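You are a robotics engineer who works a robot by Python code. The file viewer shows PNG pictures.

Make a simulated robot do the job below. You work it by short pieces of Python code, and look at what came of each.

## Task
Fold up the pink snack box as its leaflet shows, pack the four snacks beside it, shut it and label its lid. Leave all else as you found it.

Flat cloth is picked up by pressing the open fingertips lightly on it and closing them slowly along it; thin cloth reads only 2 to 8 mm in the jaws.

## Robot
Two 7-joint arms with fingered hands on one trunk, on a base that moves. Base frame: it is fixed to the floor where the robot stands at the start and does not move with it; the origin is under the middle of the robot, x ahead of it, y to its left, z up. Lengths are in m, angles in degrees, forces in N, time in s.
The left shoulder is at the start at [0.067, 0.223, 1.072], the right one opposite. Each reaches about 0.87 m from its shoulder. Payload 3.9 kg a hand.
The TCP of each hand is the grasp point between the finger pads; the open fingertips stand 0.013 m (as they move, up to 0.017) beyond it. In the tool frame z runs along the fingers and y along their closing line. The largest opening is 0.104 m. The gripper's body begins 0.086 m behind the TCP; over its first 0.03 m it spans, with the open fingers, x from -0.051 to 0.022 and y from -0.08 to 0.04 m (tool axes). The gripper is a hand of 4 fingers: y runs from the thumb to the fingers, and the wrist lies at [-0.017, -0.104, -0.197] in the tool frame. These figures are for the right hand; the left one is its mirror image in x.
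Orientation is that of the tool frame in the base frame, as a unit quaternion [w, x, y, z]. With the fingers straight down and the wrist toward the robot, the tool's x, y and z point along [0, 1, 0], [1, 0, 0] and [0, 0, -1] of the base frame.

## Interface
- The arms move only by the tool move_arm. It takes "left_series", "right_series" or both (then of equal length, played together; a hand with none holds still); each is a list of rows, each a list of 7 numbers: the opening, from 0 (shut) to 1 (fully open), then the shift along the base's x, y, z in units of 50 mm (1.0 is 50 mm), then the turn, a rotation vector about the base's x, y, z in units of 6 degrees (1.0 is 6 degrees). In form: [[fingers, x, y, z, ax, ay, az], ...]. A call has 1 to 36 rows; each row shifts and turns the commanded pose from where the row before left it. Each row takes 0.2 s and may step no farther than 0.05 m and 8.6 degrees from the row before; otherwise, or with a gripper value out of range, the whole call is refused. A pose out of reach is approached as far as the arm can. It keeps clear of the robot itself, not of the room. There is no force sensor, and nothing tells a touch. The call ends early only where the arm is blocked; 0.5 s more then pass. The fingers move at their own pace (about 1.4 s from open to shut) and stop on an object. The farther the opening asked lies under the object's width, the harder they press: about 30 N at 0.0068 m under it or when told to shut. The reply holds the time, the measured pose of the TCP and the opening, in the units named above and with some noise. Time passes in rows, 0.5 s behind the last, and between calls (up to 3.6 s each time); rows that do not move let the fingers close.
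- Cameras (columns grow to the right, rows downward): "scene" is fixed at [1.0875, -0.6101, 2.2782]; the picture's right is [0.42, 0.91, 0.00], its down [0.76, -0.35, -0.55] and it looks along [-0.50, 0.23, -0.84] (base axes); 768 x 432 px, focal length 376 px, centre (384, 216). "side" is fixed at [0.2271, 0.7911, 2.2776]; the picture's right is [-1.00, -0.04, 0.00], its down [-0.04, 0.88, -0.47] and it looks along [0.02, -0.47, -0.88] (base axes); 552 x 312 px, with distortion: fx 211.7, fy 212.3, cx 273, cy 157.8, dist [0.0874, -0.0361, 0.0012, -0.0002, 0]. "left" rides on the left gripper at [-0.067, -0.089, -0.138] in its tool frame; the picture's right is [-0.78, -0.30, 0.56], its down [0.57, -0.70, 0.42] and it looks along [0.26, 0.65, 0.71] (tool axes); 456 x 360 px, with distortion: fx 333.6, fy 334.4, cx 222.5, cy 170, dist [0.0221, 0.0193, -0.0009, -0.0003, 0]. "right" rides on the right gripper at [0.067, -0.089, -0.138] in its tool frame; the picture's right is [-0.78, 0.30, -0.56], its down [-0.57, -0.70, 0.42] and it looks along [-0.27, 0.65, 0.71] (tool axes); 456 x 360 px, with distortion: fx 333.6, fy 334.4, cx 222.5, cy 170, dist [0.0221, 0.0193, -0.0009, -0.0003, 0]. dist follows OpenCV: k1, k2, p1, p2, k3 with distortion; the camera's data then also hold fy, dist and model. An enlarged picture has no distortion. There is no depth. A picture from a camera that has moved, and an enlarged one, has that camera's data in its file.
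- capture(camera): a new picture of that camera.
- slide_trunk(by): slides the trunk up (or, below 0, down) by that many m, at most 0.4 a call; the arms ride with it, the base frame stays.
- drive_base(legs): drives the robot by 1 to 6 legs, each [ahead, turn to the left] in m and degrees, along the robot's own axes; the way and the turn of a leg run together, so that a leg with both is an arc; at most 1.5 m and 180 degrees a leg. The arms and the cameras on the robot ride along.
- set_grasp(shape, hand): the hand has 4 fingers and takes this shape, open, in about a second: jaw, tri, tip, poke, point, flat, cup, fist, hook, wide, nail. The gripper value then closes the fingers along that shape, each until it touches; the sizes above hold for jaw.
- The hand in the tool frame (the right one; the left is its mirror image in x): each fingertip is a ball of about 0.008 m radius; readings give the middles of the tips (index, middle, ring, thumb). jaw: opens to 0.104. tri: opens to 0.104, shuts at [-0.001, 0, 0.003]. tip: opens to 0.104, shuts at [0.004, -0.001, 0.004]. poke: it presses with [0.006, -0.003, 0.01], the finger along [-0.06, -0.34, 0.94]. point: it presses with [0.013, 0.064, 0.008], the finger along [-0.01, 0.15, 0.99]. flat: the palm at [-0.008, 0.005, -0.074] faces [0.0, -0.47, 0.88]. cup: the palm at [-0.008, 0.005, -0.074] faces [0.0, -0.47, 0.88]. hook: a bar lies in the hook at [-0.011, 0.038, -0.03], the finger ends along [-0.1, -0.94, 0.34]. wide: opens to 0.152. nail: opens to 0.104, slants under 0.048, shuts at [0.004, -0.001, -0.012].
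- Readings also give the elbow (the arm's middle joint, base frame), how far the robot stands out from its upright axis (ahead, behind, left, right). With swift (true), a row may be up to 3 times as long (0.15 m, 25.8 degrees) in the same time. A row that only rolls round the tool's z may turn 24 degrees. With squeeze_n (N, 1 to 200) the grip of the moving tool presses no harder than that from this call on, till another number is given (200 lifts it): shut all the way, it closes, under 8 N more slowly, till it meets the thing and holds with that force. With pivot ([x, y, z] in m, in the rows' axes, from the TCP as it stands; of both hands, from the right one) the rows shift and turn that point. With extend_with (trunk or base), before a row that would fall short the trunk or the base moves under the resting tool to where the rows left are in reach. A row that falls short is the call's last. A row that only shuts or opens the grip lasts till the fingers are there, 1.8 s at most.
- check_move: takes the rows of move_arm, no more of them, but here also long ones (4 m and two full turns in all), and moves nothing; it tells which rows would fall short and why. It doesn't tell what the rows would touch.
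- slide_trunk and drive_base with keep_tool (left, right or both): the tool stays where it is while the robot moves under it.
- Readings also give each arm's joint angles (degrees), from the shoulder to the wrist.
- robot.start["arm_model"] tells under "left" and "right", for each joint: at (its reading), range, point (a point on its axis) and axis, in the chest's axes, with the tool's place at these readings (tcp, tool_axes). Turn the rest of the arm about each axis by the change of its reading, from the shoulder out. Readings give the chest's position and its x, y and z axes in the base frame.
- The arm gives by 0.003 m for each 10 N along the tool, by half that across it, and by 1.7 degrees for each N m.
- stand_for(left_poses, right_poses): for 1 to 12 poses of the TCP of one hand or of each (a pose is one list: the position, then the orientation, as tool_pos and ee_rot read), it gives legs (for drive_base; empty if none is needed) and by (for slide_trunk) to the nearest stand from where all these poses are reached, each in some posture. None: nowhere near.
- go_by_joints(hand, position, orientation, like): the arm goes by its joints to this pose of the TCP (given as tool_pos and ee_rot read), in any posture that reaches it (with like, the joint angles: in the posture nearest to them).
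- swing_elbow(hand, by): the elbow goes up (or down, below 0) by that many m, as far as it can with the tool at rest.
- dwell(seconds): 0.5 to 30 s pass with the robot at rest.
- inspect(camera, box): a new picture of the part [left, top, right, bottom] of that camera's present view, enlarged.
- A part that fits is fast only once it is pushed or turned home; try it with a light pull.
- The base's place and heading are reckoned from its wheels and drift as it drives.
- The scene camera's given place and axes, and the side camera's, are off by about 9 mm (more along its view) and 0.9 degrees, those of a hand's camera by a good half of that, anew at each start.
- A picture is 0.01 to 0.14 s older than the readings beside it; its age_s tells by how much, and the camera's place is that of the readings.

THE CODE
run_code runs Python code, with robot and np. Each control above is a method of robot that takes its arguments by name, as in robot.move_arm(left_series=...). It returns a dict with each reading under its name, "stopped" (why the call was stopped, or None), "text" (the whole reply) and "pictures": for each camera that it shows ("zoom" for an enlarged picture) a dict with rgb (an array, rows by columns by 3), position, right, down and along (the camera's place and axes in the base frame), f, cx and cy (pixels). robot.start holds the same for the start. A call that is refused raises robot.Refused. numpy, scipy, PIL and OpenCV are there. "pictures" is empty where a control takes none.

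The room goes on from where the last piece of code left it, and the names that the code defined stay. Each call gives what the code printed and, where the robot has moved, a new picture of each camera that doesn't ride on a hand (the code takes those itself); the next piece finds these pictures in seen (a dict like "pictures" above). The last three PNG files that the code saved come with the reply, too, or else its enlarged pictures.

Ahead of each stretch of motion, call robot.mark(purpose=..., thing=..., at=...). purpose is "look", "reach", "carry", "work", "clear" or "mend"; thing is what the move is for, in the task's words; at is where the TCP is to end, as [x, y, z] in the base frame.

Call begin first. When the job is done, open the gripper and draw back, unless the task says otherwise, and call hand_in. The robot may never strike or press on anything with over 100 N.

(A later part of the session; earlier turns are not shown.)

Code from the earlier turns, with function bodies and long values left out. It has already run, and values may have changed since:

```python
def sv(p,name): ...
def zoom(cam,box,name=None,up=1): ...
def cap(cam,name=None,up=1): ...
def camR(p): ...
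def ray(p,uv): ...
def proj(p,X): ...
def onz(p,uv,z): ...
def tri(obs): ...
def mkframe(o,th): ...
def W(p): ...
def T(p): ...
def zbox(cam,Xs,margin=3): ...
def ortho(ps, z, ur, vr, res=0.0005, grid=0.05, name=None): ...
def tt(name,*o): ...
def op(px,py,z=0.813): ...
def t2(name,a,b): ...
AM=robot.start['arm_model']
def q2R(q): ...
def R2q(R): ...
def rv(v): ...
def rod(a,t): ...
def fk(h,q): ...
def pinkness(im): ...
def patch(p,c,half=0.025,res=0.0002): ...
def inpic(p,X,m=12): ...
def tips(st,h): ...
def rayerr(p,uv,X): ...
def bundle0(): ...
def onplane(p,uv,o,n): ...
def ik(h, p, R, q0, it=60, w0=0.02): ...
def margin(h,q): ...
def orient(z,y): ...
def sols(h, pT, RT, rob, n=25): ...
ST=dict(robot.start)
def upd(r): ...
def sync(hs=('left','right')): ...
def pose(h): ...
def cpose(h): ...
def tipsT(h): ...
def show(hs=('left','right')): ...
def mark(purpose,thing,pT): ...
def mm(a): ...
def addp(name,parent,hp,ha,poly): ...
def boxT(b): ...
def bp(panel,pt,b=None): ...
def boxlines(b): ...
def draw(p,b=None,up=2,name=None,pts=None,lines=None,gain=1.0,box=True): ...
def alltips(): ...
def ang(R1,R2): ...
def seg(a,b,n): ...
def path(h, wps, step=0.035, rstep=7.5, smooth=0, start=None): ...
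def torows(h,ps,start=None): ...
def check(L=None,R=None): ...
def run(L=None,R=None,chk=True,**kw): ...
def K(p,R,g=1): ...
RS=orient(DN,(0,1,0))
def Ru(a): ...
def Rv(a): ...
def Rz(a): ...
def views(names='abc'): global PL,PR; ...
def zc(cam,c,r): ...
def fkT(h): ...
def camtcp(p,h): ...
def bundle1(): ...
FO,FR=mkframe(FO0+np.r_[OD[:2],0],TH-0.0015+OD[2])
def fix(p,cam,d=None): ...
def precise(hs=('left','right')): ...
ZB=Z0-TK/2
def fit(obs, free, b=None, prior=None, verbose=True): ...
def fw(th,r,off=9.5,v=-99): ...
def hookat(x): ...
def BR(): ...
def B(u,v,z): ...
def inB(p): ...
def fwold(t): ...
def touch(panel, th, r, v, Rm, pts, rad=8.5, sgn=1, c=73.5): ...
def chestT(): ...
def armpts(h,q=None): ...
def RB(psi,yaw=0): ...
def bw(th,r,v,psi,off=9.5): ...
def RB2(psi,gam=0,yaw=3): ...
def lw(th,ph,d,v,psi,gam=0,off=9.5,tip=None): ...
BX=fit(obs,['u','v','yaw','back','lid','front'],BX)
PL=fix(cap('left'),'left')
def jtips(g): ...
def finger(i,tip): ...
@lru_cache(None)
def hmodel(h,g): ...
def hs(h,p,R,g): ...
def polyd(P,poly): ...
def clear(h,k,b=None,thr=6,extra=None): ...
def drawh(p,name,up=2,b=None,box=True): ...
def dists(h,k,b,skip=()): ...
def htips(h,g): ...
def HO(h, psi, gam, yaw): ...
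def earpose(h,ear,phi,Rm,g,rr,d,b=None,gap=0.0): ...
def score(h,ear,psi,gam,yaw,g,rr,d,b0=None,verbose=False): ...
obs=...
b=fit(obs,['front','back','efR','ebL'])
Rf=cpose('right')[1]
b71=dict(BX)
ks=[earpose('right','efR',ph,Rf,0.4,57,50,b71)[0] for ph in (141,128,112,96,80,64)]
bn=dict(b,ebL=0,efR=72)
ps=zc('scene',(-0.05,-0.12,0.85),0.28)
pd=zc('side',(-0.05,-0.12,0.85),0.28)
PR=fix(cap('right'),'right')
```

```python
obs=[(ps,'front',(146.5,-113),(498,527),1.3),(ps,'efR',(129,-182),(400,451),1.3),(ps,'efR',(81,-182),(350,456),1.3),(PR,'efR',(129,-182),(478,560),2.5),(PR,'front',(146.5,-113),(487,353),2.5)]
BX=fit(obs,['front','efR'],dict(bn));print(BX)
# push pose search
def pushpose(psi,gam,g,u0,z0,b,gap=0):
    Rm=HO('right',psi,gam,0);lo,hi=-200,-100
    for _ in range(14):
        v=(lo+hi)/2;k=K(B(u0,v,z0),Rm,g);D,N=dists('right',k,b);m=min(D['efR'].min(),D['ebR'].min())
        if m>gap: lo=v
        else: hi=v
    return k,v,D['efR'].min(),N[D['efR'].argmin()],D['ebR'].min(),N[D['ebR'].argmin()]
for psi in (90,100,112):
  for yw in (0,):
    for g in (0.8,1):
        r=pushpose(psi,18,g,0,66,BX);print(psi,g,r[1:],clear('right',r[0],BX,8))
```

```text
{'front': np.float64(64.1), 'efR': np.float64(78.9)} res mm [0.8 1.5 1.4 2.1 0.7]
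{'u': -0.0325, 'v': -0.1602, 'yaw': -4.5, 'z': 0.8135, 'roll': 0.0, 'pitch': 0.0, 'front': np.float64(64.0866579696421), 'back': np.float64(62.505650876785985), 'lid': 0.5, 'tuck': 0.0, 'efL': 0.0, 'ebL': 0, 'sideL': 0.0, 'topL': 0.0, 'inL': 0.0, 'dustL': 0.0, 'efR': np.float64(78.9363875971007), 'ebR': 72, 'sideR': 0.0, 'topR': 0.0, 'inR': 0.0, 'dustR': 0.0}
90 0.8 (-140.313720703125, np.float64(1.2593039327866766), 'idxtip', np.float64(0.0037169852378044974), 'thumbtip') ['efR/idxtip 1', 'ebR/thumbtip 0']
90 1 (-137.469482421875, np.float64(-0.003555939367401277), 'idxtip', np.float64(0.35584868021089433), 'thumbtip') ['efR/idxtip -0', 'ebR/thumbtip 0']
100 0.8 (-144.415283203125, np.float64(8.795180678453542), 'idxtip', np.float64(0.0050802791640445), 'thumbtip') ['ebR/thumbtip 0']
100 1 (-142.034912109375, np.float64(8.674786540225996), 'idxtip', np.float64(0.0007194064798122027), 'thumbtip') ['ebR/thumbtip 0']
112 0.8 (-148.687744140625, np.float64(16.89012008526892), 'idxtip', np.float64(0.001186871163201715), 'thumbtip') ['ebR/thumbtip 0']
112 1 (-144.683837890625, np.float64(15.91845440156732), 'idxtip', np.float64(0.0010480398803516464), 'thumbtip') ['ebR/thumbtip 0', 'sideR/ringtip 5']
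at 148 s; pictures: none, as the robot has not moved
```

```python
BX0=dict(BX);BT=dict(BX,u=-0.027,v=-0.105,yaw=0)
r=pushpose(90,18,1,-8,66,BX);print(r[1:])
r=pushpose(88,18,1,-8,66,BX);print(r[1:])
BX=dict(BT)
for ear,cands in (('ebL',[(psi,gam,0,1,rr,d) for psi in (75,85,95) for gam in (15,22,30) for rr in (54,60) for d in (48,54)]),('efL',[(psi,gam,0,g,rr,d) for psi in (105,112,120) for gam in (15,22,30) for g in (0.4,0.55) for rr in (54,60) for d in (48,54)])):
    b0=dict(BT,ebL=75 if ear=='efL' else 0)
    res=sorted([(score('left',ear,*c,b0=b0),c) for c in cands],key=lambda t:-t[0][0])
    for x in res[:6]: print(ear,round(x[0][0],1),x[0][1],x[1])
print(score('left','ebL',85,15,0,1,57,50,BT,True));print(score('left','efL',112,18,0,0.4,57,50,dict(BT,ebL=75),True))
BX=dict(BX0)
```

```text
(-138.885498046875, np.float64(0.005306919434838221), 'idxtip', np.float64(3.8954835126212917), 'thumbtip')
(-139.764404296875, np.float64(0.004647462714969623), 'idxtip', np.float64(5.614467028575785), 'thumbtip')
ebL 0.4 0 BOARD ringtip (75, 30, 0, 1, 60, 48)
ebL 0.4 0 BOARD ringtip (75, 30, 0, 1, 60, 54)
ebL -1.0 0 BOARD ringtip (85, 30, 0, 1, 60, 48)
ebL -1.0 0 BOARD ringtip (85, 30, 0, 1, 60, 54)
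ebL -2.3 115 dustL thumb0 (95, 30, 0, 1, 60, 54)
ebL -2.6 133 dustL palm (95, 30, 0, 1, 60, 48)
efL 7.6 0 BOARD ringtip (112, 30, 0, 0.4, 60, 48)
efL 7.6 0 BOARD ringtip (112, 30, 0, 0.4, 60, 54)
efL 7.4 0 BOARD ringtip (120, 30, 0, 0.4, 60, 48)
efL 7.4 0 BOARD ringtip (120, 30, 0, 0.4, 60, 54)
efL 6.3 0 BOARD ringtip (112, 30, 0, 0.55, 60, 48)
efL 6.3 0 BOARD ringtip (112, 30, 0, 0.55, 60, 54)
0 0 ['ebL/idx2 -1', 'BOARD/ringtip -5', 'CAB/ringtip 7']
30 0 ['ebL/idxtip 1', 'sideL/ringtip 6', 'BOARD/ringtip 7']
60 0 ['ebL/idxtip 1']
90 0 ['ebL/idxtip 0']
115 0 ['ebL/idxtip 0']
133 1 ['ebL/midtip 0']
(np.float64(-8.98781468950437), '0 BOARD ringtip')
0 0 ['efL/idxtip 0', 'BOARD/ring2 3']
30 0 ['efL/idxtip 0']
60 0 ['efL/idxtip 1']
90 0 ['efL/idxtip 0']
115 0 ['efL/idxtip 1']
133 0 ['efL/idxtip 0']
(np.float64(-0.5234041628252459), '0 BOARD ring2')
at 148 s; pictures: none, as the robot has not moved
```

```python
def lerpb(a,b,t): return {k:a[k]+(b[k]-a[k])*t for k in a}
def withB(b,f,*a,**k):
    global BX
    o=BX;BX=b
    try: return f(*a,**k)
    finally: BX=o
def earL(ear,phi,psi,gam,g,rr,d,b,gap=0):
    return withB(b,lambda:earpose('left',ear,phi,HO('left',psi,gam,0),g,rr,d,b,gap))
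for psi,gam in ((80,25),(78,28),(75,30)):
    print(psi,gam)
    for phi,rr,d in ((0,63,44),(25,60,48),(60,57,50),(90,57,50),(115,57,50),(135,57,50)):
        k,b,i=earL('ebL',phi,psi,gam,1,rr,d,BT);print('  ',phi,i,np.round(withB(BT,inB,k[0])),clear('left',k,b,8))
k0,v0,*_=pushpose(92,18,1,-6,66,BX);print(v0,_)
kp=lambda b,dv=0: withB(b,lambda:K(B(-6,v0+dv,66),HO('right',92,18,0),1))
Rr=path('right',[kp(BX0,-5)],step=0.012,rstep=5)
Rr+=[kp(BX0,-1)]
nb=len(Rr);ts=[0.1,0.28,0.5,0.72,0.9,1.0]
Rr+=[kp(lerpb(BX0,BT,t),1) for t in ts];Bs=[BX0]*nb+[lerpb(BX0,BT,t) for t in ts]
for k,b in zip(Rr,Bs): print(np.round(k[0],3),round(k[2],2),clear('right',k,b,4))
```

```text
80 25
   0 0 [-167.  169.   32.] ['ebL/mid2 -2', 'BOARD/ringtip 4']
   25 0 [-146.  172.   39.] ['ebL/idxtip 0', 'BOARD/ringtip 11']
   60 0 [-121.  158.   49.] ['ebL/idxtip 1']
   90 0 [-111.  134.   54.] ['ebL/idxtip 0']
   115 0 [-112.  112.   54.] ['ebL/idxtip 1']
   135 0 [-118.   96.   51.] ['ebL/idxtip 0']
78 28
   0 0 [-166.  171.   31.] ['ebL/mid2 -3', 'BOARD/ringtip 6']
   25 0 [-146.  174.   38.] ['ebL/idxtip 1']
   60 0 [-120.  160.   48.] ['ebL/idxtip 1']
   90 0 [-110.  136.   53.] ['ebL/idxtip 0']
   115 0 [-111.  114.   53.] ['ebL/idxtip 0']
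   135 0 [-117.   98.   50.] ['ebL/idxtip 1']
75 30
   0 0 [-164.  173.   29.] ['ebL/mid2 -5', 'BOARD/ringtip 7']
   25 0 [-144.  176.   36.] ['ebL/idxtip 0']
   60 0 [-119.  162.   46.] ['ebL/idxtip 0']
   90 0 [-109.  138.   51.] ['ebL/idxtip 0']
   115 0 [-110.  116.   51.] ['ebL/idxtip 1']
   135 0 [-116.  100.   48.] ['ebL/idxtip 1']
-137.652587890625 [np.float64(-0.0027601693036944167), 'idxtip', np.float64(1.27132495175965), 'thumbtip']
[-0.028 -0.306  0.883] 0.55 []
[-0.035 -0.305  0.882] 0.7 ['ebR/thumbtip -3']
[-0.042 -0.303  0.881] 0.85 ['ebR/thumbtip 0']
[-0.05  -0.302  0.88 ] 1.0 []
[-0.049 -0.298  0.88 ] 1 ['efR/idxtip 1', 'ebR/thumbtip 2']
[-0.048 -0.291  0.88 ] 1 ['efR/idxtip -1', 'ebR/thumbtip 0']
[-0.045 -0.281  0.88 ] 1 ['efR/idxtip -1', 'ebR/thumbtip 0']
[-0.041 -0.269  0.88 ] 1 ['efR/idxtip -1', 'ebR/thumbtip 0']
[-0.038 -0.257  0.88 ] 1 ['efR/idxtip -1', 'ebR/thumbtip 0']
[-0.035 -0.247  0.88 ] 1 ['efR/idxtip -1', 'ebR/thumbtip 0']
[-0.033 -0.242  0.88 ] 1 ['efR/idxtip -1', 'ebR/thumbtip 0']
at 148 s; pictures: none, as the robot has not moved
```

```python
Rr=path('right',[kp(BX0,-5)],step=0.012,rstep=5)
for i,dv in enumerate((5,8,6,2)): Rr[i]=(Rr[i][0]-BR()@np.array([0,dv,0])/1000,)+Rr[i][1:]
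Rr+=[kp(BX0,-1)]+[kp(lerpb(BX0,BT,t),1) for t in ts]
ke,_,_=earL('ebL',0,78,28,1,63,44,BT,gap=12)
kpre=(ke[0]+np.array([0,0.05,0.022]),ke[1],1)
p0,R0=cpose('left')
Rmid=seg((p0,R0,1),kpre,3)
Ll=path('left',[(p0+[0,0,0.012],),(p0+[0,0.012,0.035],),(np.array([-0.07,0.14,0.885]),Rmid[0][1],1),(np.array([-0.15,0.15,0.885]),Rmid[1][1],1),kpre],step=0.04,rstep=8.4,smooth=1)
n=max(len(Ll),len(Rr));Bs2=Bs+[BT]*(n-len(Bs))
for k,b in zip(Ll,Bs2): print(np.round(k[0],3),clear('left',k,b,12))
print([clear('right',k,b,2) for k,b in zip(Rr[:5],Bs)])
check(Ll,Rr)
def armsim(h,ks,q0=None):
    c,C=chestT();q=np.array(q0 if q0 is not None else ST[h+'_joint angles'],float);out=[]
    for k in ks:
        q,e=ik(h,C.T@(W(k[0])-c),C.T@FR@k[1],q);out.append((q.copy(),e,armpts(h,q)[0]))
    return out
for q,e,P in armsim('left',Ll)[::3]: print(np.round(q),round(e,4),np.round(P[3],2),np.round(P[5],2))
print(AM['left']['range'])
```

```text
[-0.03   0.065  0.831] ['sideL/idxtip 7', 'topL/midtip 7', 'inL/thumbtip 5', 'BOARD/thumbtip 7']
[-0.033  0.077  0.848] []
[-0.043  0.096  0.862] []
[-0.057  0.118  0.874] []
[-0.073  0.135  0.882] []
[-0.097  0.143  0.885] []
[-0.123  0.147  0.885] []
[-0.148  0.146  0.883] []
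[-0.168  0.139  0.877] []
[-0.186  0.127  0.869] []
[-0.203  0.116  0.861] []
[[], [], [], [], ['efR/idxtip 1']]
every row is in reach
[  8.  34. -16. 111.  44. -68. -11.] 0.0001 [-0.44  0.23  0.96] [-0.11  0.15  1.02]
[  1.  37.   1. 114.  63. -71. -12.] 0.0 [-0.47  0.25  0.97] [-0.13  0.23  1.05]
[-12.  33.  17. 117.  82. -74. -12.] 0.0 [-0.54  0.24  0.96] [-0.2   0.31  1.02]
[-23.  22.  22. 119.  95. -74. -11.] 0.0 [-0.61  0.19  0.95] [-0.28  0.31  0.95]
[[-66.0, 170.0], [-23.0, 147.0], [-147.0, 147.0], [2.0, 144.0], [-164.0, 164.0], [-115.0, 115.0], [-172.0, 172.0]]
at 150 s; pictures: scene, side
```

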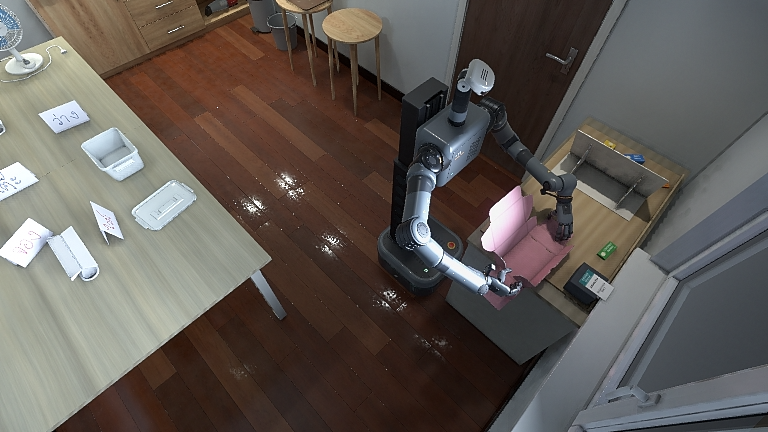

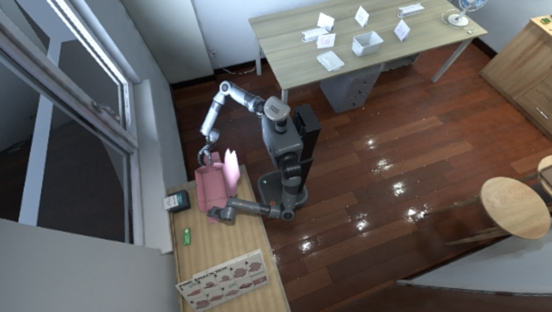

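```python
mark('carry','pink snack box, further onto the board',Rr[-1][0])
ok=run(Ll,Rr);show()
def look(b=None,c=None,r=0.24,hand='left'):
    global ps,pd,PL,PR
    b=b or BX;c=c if c is not None else (b['u']-0.02,b['v']+0.03,0.85)
    ps=zc('scene',c,r);pd=zc('side',c,r);PL=fix(cap('left'),'left');PR=fix(cap('right'),'right')
    draw(ps,b,name='a.png',up=1.3,gain=1.3);draw(pd,b,name='b.png',up=1.5,gain=1.3);draw(PL if hand=='left' else PR,b,name='c.png',up=2.5,gain=1.3,pts=alltips())
look(BT,hand='right')
```

```text
t 153.4 stopped None robot [0.1648, 0.0657, 22.0] chest [0.1644, 0.0651, 1.2035]
left jaw p [-0.2028  0.1154  0.8626] err mm [ 0.7 -0.1  1.4] rot err [ 0.3 -0.1 -0.1] w 0.0995 q [-26.5, 17.9, 22.8, 118.4, 97.7, -73.8, -11.8] elb [-0.63  0.17  0.95]
   tips [[-148.3, 101.5, 881.7], [-141.9, 111.8, 862.2], [-137.0, 125.8, 843.9], [-262.0, 120.1, 851.4]]
right jaw p [-0.0345 -0.2407  0.8786] err mm [-1.5  0.9 -0.9] rot err [ 0.2  0.1 -0.2] w 0.0954 q [55.1, 68.8, -89.1, 91.4, -132.6, -24.5, -71.7] elb [-0.32 -0.6   1.16]
   tips [[20.4, -233.8, 886.9], [24.7, -240.8, 864.5], [23.9, -251.3, 842.7], [-93.9, -239.8, 880.6]]
at 154 s; pictures: scene, side, a.png, b.png, c.png
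```

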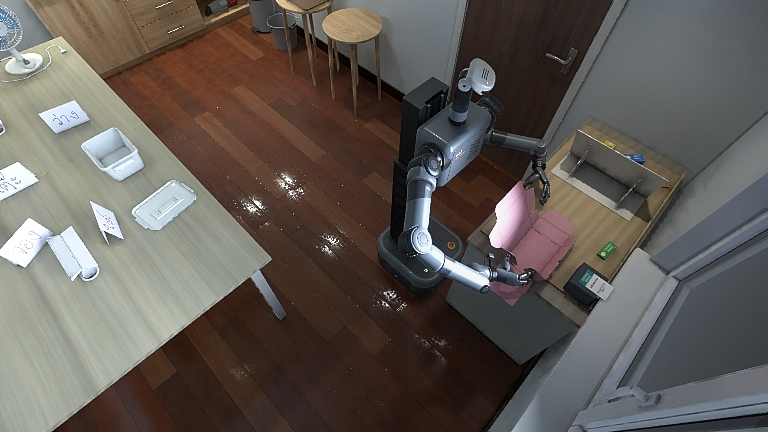

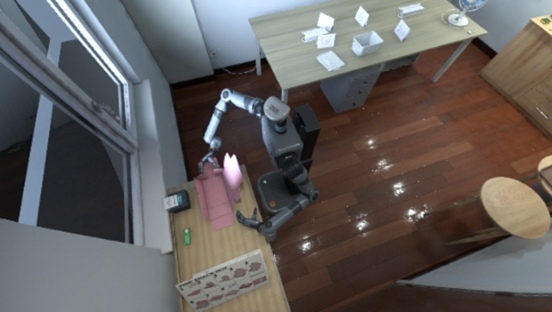

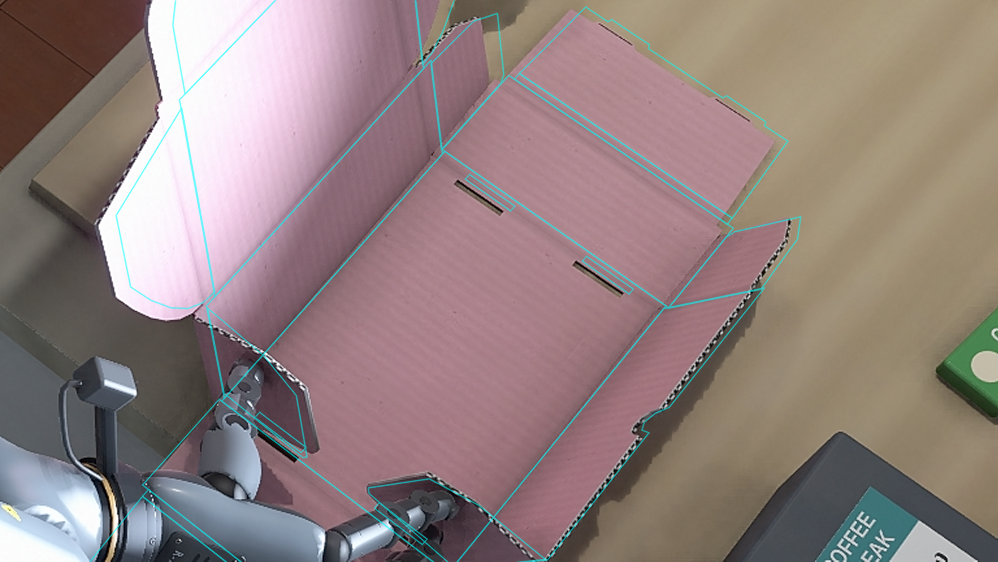

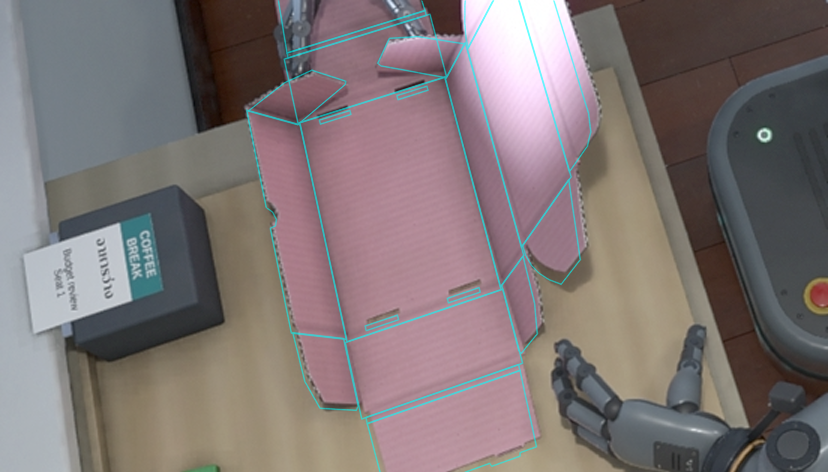

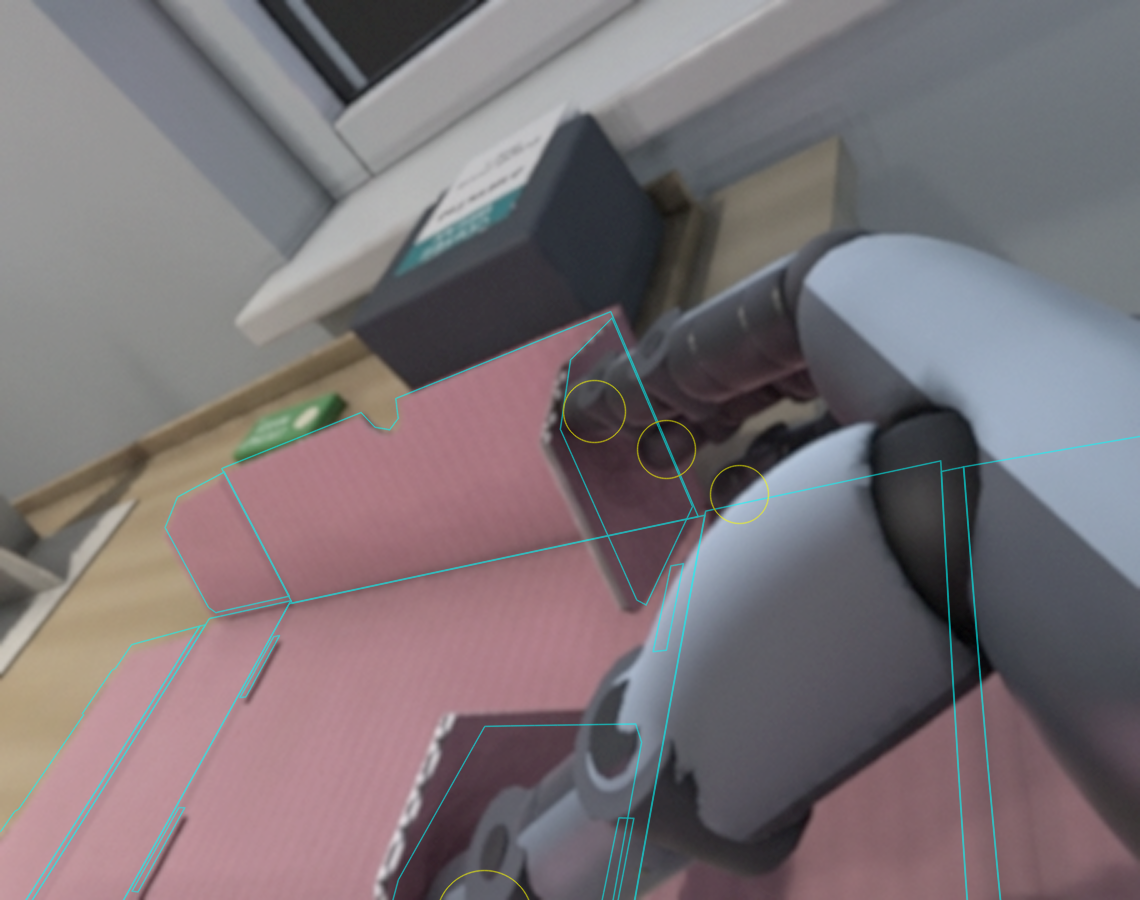

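```python
obs=[(ps,'base',(-39,109,0.8),(479,197),1.3),(ps,'base',(39,109,0.8),(598,277),1.3),(pd,'base',(-39,109,0.8),(464,286),1.5),(pd,'base',(39,109,0.8),(382,315),1.5),(pd,'base',(-39,-109,0.8),(408,85),1.5),(pd,'base',(39,-109,0.8),(332,111),1.5),
(ps,'front',(146.5,-113),(541,560),1.3),(ps,'efL',(129,182),(789,221),1.3),(ps,'ebL',(-129,182),(480,18),1.3),(ps,'back',(-146.7,113),(418,66),1.3),(ps,'back',(-146.7,-113),(196,316),1.3),(ps,'efR',(129,-182),(430,474),1.3),(ps,'ebR',(-129,-182),(306,388),1.3),(ps,'inL',(-68.2,266.3),(572,10),1.3),(ps,'inL',(68.2,266.3),(773,146),1.3)]
BX=fit(obs,['u','v','yaw','front','back','efR','ebR'],BT)
draw(ps,name='a.png',up=1.3,gain=1.3);draw(PL,name='b.png',up=2.5,gain=1.3,pts=alltips())
```

```text
{'u': np.float64(-27.6), 'v': np.float64(-112.4), 'yaw': np.float64(0.8), 'front': np.float64(65.3), 'back': np.float64(61.2), 'efR': np.float64(86.9), 'ebR': np.float64(83.7)} res mm [0.8 1.5 0.6 0.3 1.5 0.4 2.9 1.9 1.1 1.  0.2 0.8 0.3 0.3 2.3]
at 154 s; pictures: a.png, b.png
```

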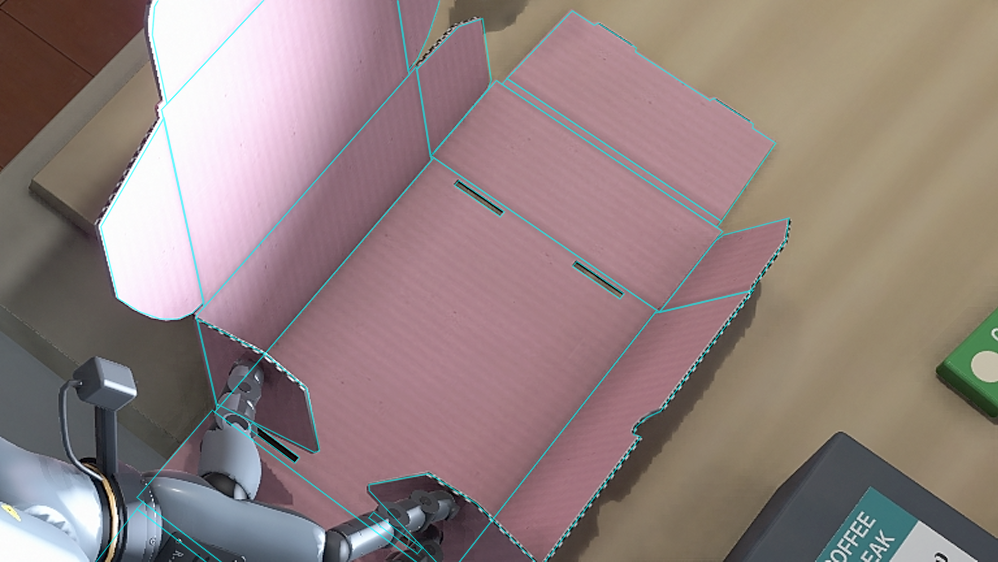

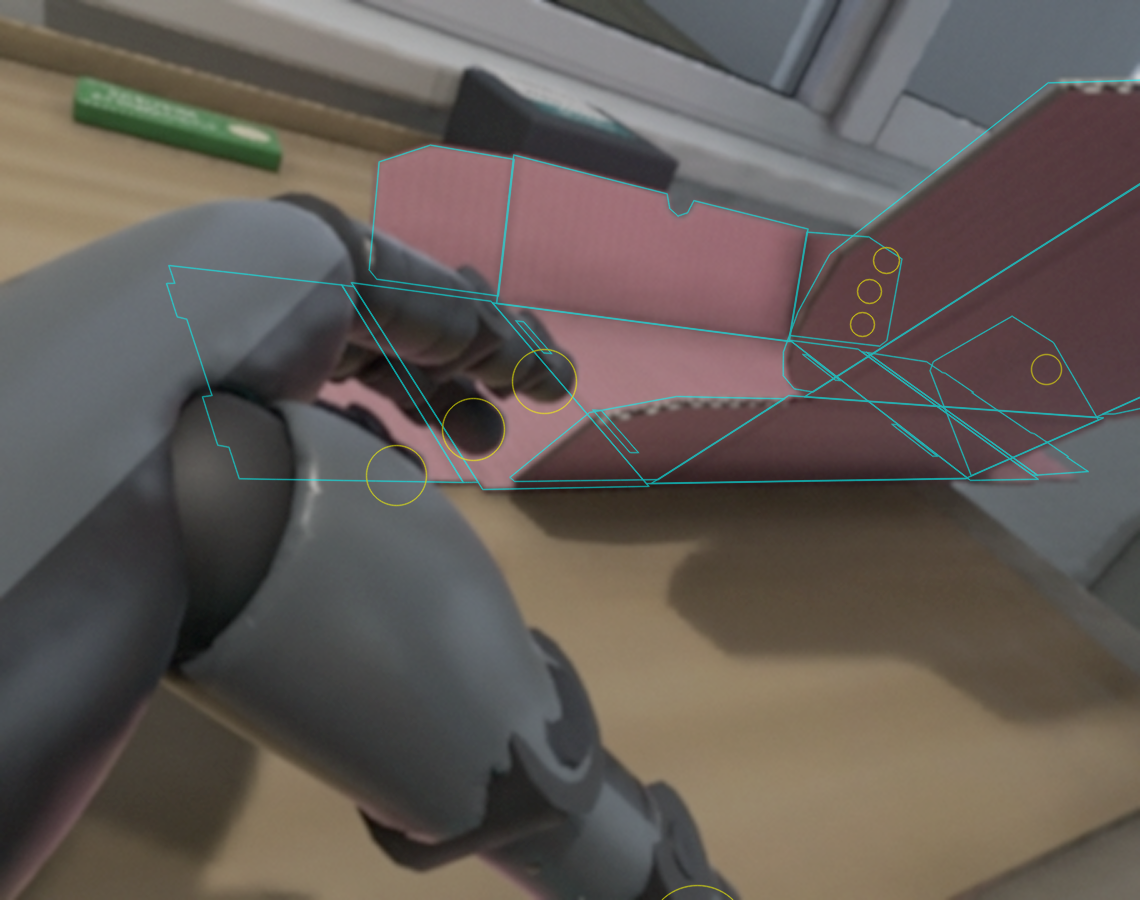

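```python
RSb=BR()@RS;gH=0.74
print(np.round(jtips(gH)*1000,1))
zc_=0.8255-ZB   # contact height of the TCP
pH=B(-8,-50,12)
p0,R0=cpose('right');Rs=seg((p0,R0,1),(pH,RSb,gH),10)
wps=[(p0+[0,-0.010,0.012],),(p0+[0,-0.012,0.05],Rs[1][1],0.95),(B(-8,-125,135),Rs[4][1],0.85),(B(-8,-80,130),Rs[7][1],gH),(B(-8,-52,95),RSb,gH),(B(-8,-50,22),RSb,gH)]
Rr=path('right',wps,step=0.035,rstep=8.4,smooth=1)+[K(B(-8,-50,13),RSb,gH),K(B(-8,-50,7),RSb,gH),K(B(-8,-50,3.5),RSb,gH)]
bb=dict(BX,efR=84,ebR=80)
for k in Rr: print(np.round(inB(k[0])),clear('right',k,bb,8))
for q,e,P in armsim('right',Rr)[::4]: print(np.round(q),round(e,4),np.round(P[3],2),np.round(P[5],2))
arc=[(0,63,44),(12,62,46),(28,60,48),(46,58,50),(64,57,50),(82,57,50),(100,57,50),(115,57,50),(126,57,50),(133,57,50)]
Ke=[earL('ebL',ph,78,28,1,rr,d,BX) for ph,rr,d in arc]
for k,b,i in Ke: print(np.round(inB(k[0])),clear('left',k,b,7,extra=Rr[-1]))
```

```text
[[ 11.1  45.5   3.2]
 [-11.2  46.8   4.4]
 [-33.2  46.3  -0.1]
 [ -0.4 -46.7   2. ]]
[  -7. -137.   78.] ['efR/idxtip 6', 'ebR/thumbtip 4']
[  -7. -140.   91.] []
[  -7. -141.  103.] []
[  -7. -140.  114.] []
[  -8. -138.  120.] []
[  -8. -135.  124.] []
[  -8. -131.  127.] []
[  -8. -128.  131.] []
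[  -8. -124.  134.] []
[  -8. -116.  134.] []
[  -8. -107.  133.] []
[ -8. -98. 132.] []
[ -8. -89. 131.] []
[ -8. -80. 127.] []
[ -8. -71. 118.] []
[ -8. -61. 107.] []
[ -8. -54.  92.] []
[ -8. -51.  71.] []
[ -8. -51.  46.] []
[ -8. -50.  22.] ['BOARD/midtip 11']
[ -8. -50.  13.] ['base/midtip -0', 'BOARD/midtip 2']
[ -8. -50.   7.] ['base/midtip -6', 'BOARD/midtip -4', 'CAB/midtip 8']
[ -8. -50.   3.] ['base/idxtip -9', 'BOARD/midtip -8', 'CAB/midtip 4']
[  57.   71.  -90.   93. -133.  -25.  -70.] 0.0 [-0.33 -0.61  1.17] [-0.14 -0.44  0.94]
[  78.   72. -103.   93. -157.  -31.  -61.] 0.0 [-0.3  -0.59  1.24] [-0.08 -0.45  1.01]
[  96.   64. -117.   90. -164.  -37.  -68.] 0.0 [-0.27 -0.55  1.29] [-0.04 -0.43  1.06]
[ 110.   50. -128.   87. -164.  -38.  -80.] 0.0 [-0.24 -0.47  1.34] [-0.02 -0.36  1.1 ]
[ 117.   31. -136.   84. -164.  -35.  -94.] 0.0 [-0.23 -0.38  1.35] [-0.02 -0.27  1.1 ]
[ 106.   26. -134.   77. -164.  -31.  -99.] 0.0001 [-0.21 -0.37  1.29] [-0.02 -0.27  1.02]
[-167.  171.   30.] ['ebL/mid2 -3', 'BOARD/ringtip 5']
[-158.  174.   34.] ['ebL/idx2 0', 'BOARD/ringtip 9']
[-145.  173.   39.] ['ebL/idxtip 1']
[-131.  168.   45.] ['ebL/idxtip 1']
[-120.  157.   49.] ['ebL/idxtip 1']
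[-114.  143.   53.] ['ebL/idxtip 1']
[-111.  127.   54.] ['ebL/idxtip 0']
[-113.  114.   54.] ['ebL/idxtip 0']
[-115.  105.   52.] ['ebL/idxtip 0']
[-118.   99.   50.] ['ebL/idxtip 0']
at 154 s; pictures: none, as the robot has not moved
```

```python
ka=earL('ebL',0,78,28,1,63,44,BX,gap=8)[0];ka=(ka[0]+[0,0,0.002],)+ka[1:]
La=path('left',[(ka[0]+[-0.004,0.02,0.008],ka[1],1),ka],step=0.012)
La=[K(*cpose('left'),1)]*(len(Rr)-len(La))+La
print([clear('left',k,BX,6) for k in La[-7:]])
mark('reach','base of the pink snack box, to hold it down',Rr[-1][0])
ok=run(La,Rr);show();look(hand='left')
```

```text
[[], [], [], [], [], ['ebL/mid2 6', 'BOARD/ringtip 7'], ['ebL/mid2 4', 'BOARD/ringtip 3']]
t 159.5 stopped None robot [0.1648, 0.0657, 22.0] chest [0.1604, 0.0659, 1.2016]
left jaw p [-0.2034  0.0558  0.8449] err mm [0.6 0.2 2.9] rot err [ 0.4 -0.2  0.1] w 0.0995 q [-29.4, 13.2, 13.7, 122.5, 90.0, -67.0, -12.0] elb [-0.64  0.14  0.95]
   tips [[-148.7, 42.8, 864.1], [-142.5, 53.2, 844.6], [-137.8, 67.4, 826.4], [-262.6, 59.5, 833.6]]
right jaw p [-0.037  -0.1602  0.8277] err mm [-2.2  2.3 10.7] rot err [ 0.7 -0.6  0.1] w 0.0742 q [107.2, 24.8, -136.8, 76.1, -158.2, -32.2, -103.1] elb [-0.21 -0.36  1.3 ]
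   tips [[-49.3, -114.6, 823.6], [-26.4, -114.7, 825.5], [-4.1, -113.1, 828.5], [-36.7, -208.1, 824.1]]
at 160 s; pictures: scene, side, a.png, b.png, c.png
```

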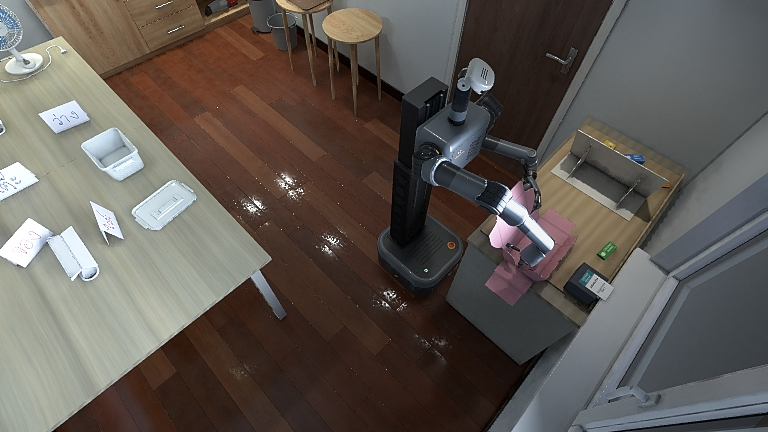

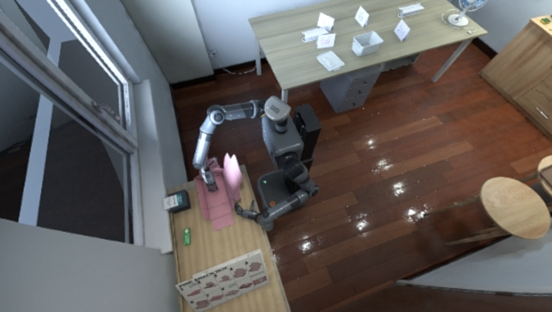

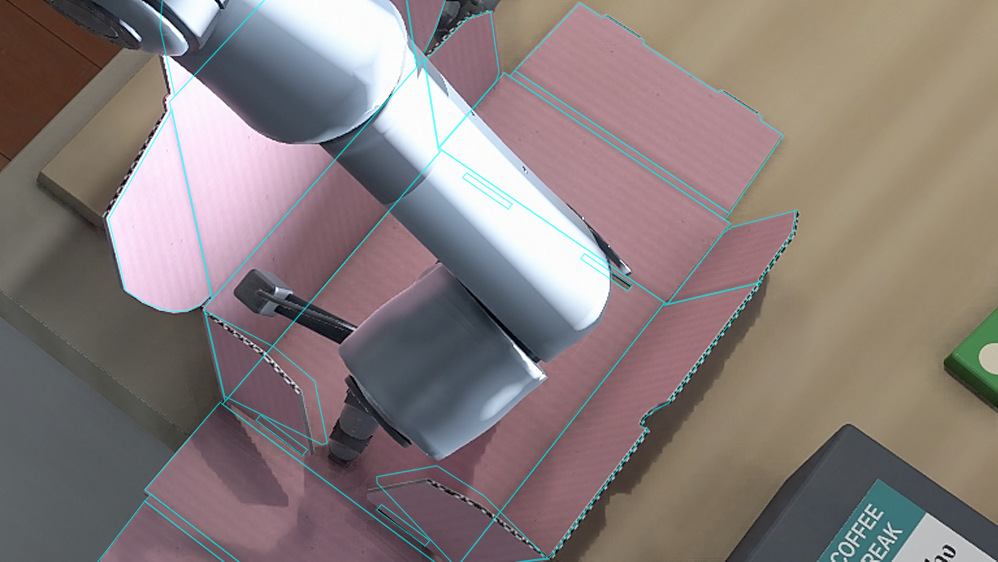

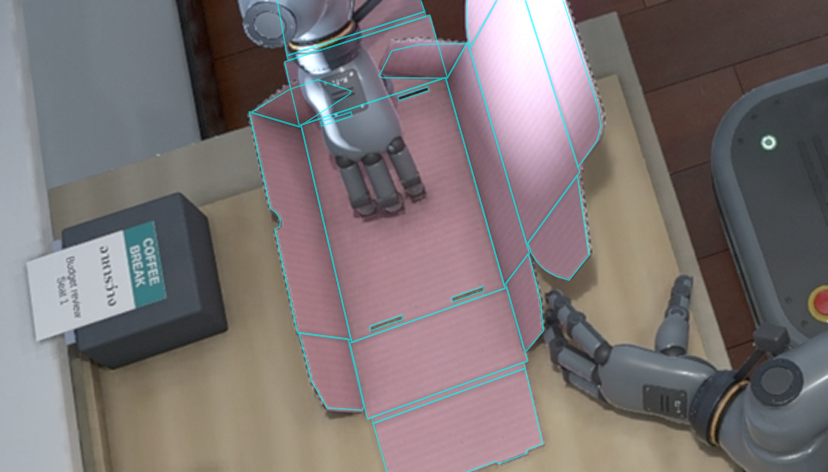

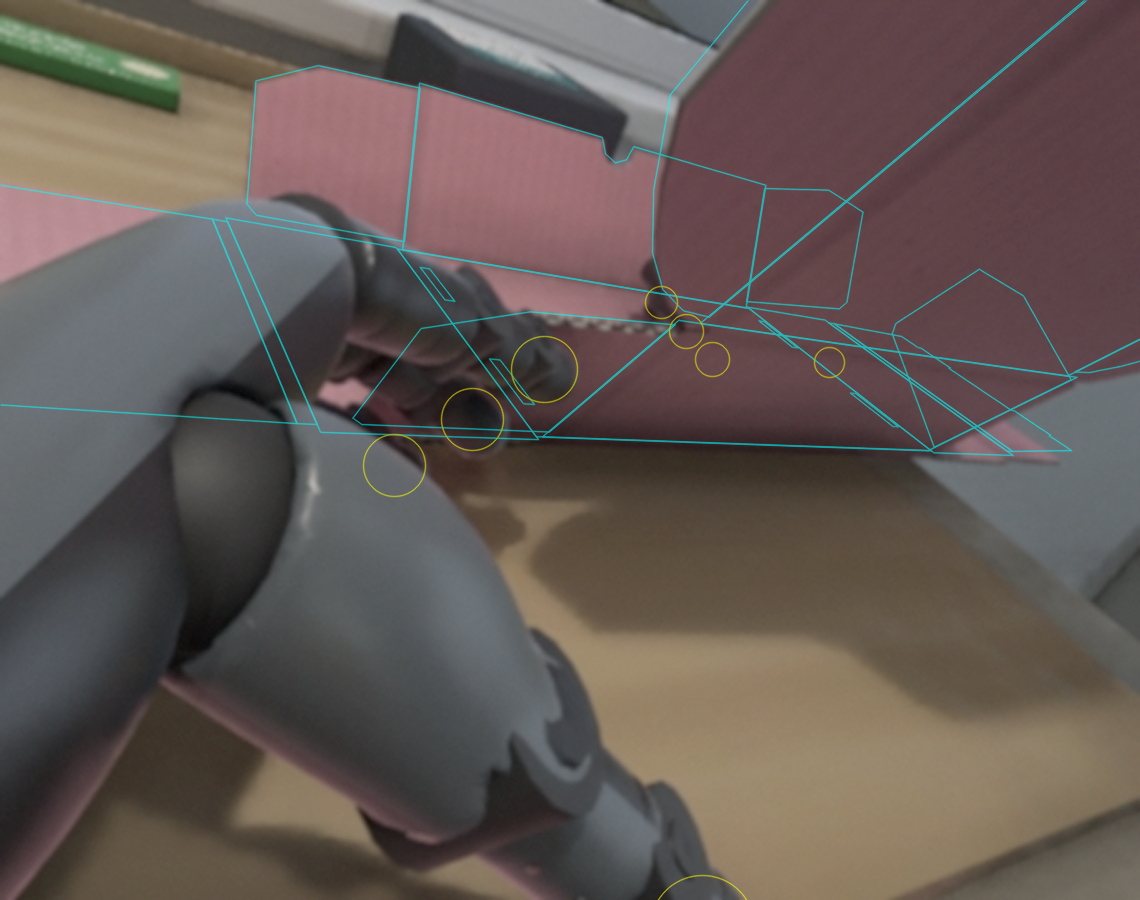

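```python
BX.update(efR=78,ebR=72)
Le=[k for k,b,i in Ke];Le[0]=(Le[0][0]+[0,0,0.002],)+Le[0][1:]
mark('work','left back ear of the pink snack box, fold it in',Le[-1][0])
ok=run(L=Le);show(('left',));look(dict(BX,ebL=133))
```

```text
t 162.0 stopped None robot [0.1648, 0.0657, 22.1] chest [0.16, 0.0656, 1.2015]
left jaw p [-0.146  -0.0117  0.8695] err mm [1.  3.1 5.5] rot err [-0.4 -0.9  0.5] w 0.1004 q [-21.9, 14.1, 1.8, 124.1, 78.3, -57.1, -0.9] elb [-0.6   0.14  0.93]
   tips [[-93.1, -23.2, 890.2], [-85.1, -13.9, 870.0], [-80.3, 0.1, 851.6], [-205.2, -8.5, 857.4]]
at 162 s; pictures: scene, side, a.png, b.png, c.png
```

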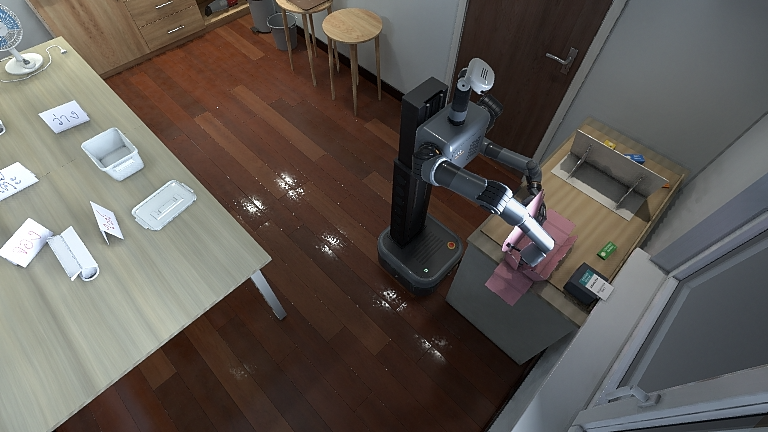

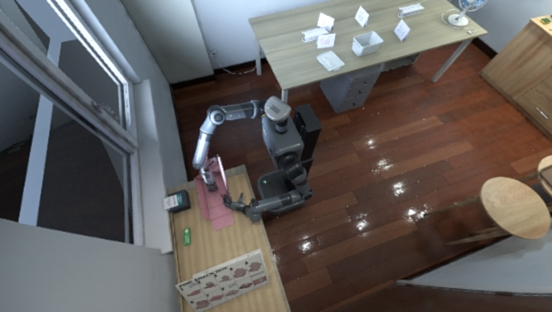

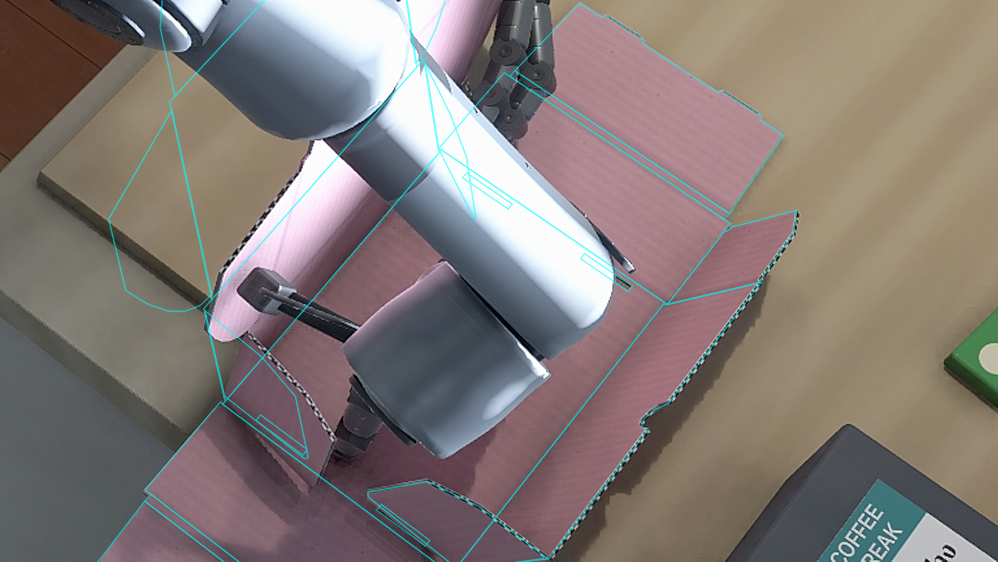

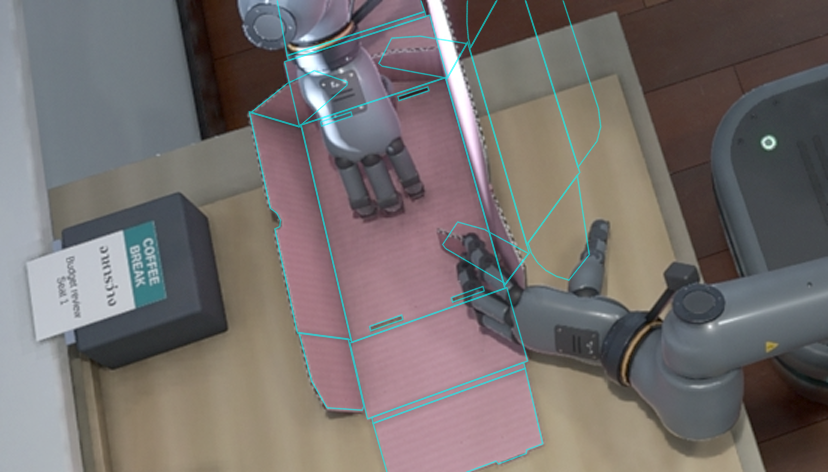

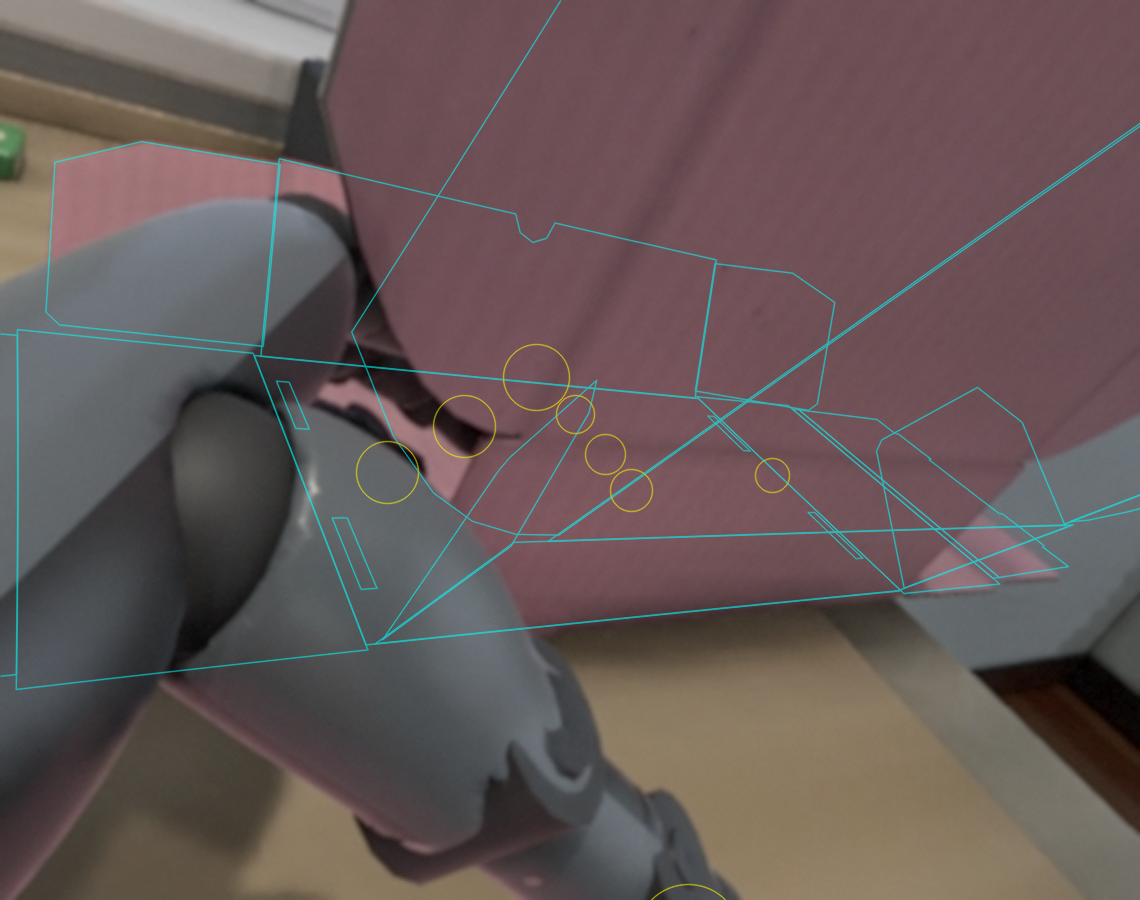

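```python
z1=zc('side',B(-70,110,60),0.09);z2=zc('scene',B(-70,110,60),0.09)
obs=[(ps,'back',(-146.7,-113),(246,335),1.3),(PL,'back',(-146.7,-113),(1026,462),2.5),(PL,'back',(-146.7,105),(520,436),2.5),(pd,'ebL',(-129,182),(440,230),1.5)]
b=fit(obs,['back','ebL'],dict(BX,back=85,ebL=125))
draw(z1,b,name='a.png',up=1.5,gain=1.5);draw(z2,b,name='b.png',up=1.3,gain=1.5);draw(PL,b,name='c.png',up=2.5,gain=1.5,pts=alltips())
print(clear('left',K(*pose('left'),1),b,6),clear('right',K(*pose('right'),gH),b,20))
```

```text
{'back': np.float64(81.7), 'ebL': np.float64(138.4)} res mm [3.3 0.2 2.  2.9]
['ebL/idxtip -3', 'dustL/idx0 -10'] ['base/midtip 0', 'sideR/thumbtip 15', 'dustR/cam -6', 'BOARD/midtip 2', 'CAB/midtip 14']
at 163 s; pictures: a.png, b.png, c.png
```

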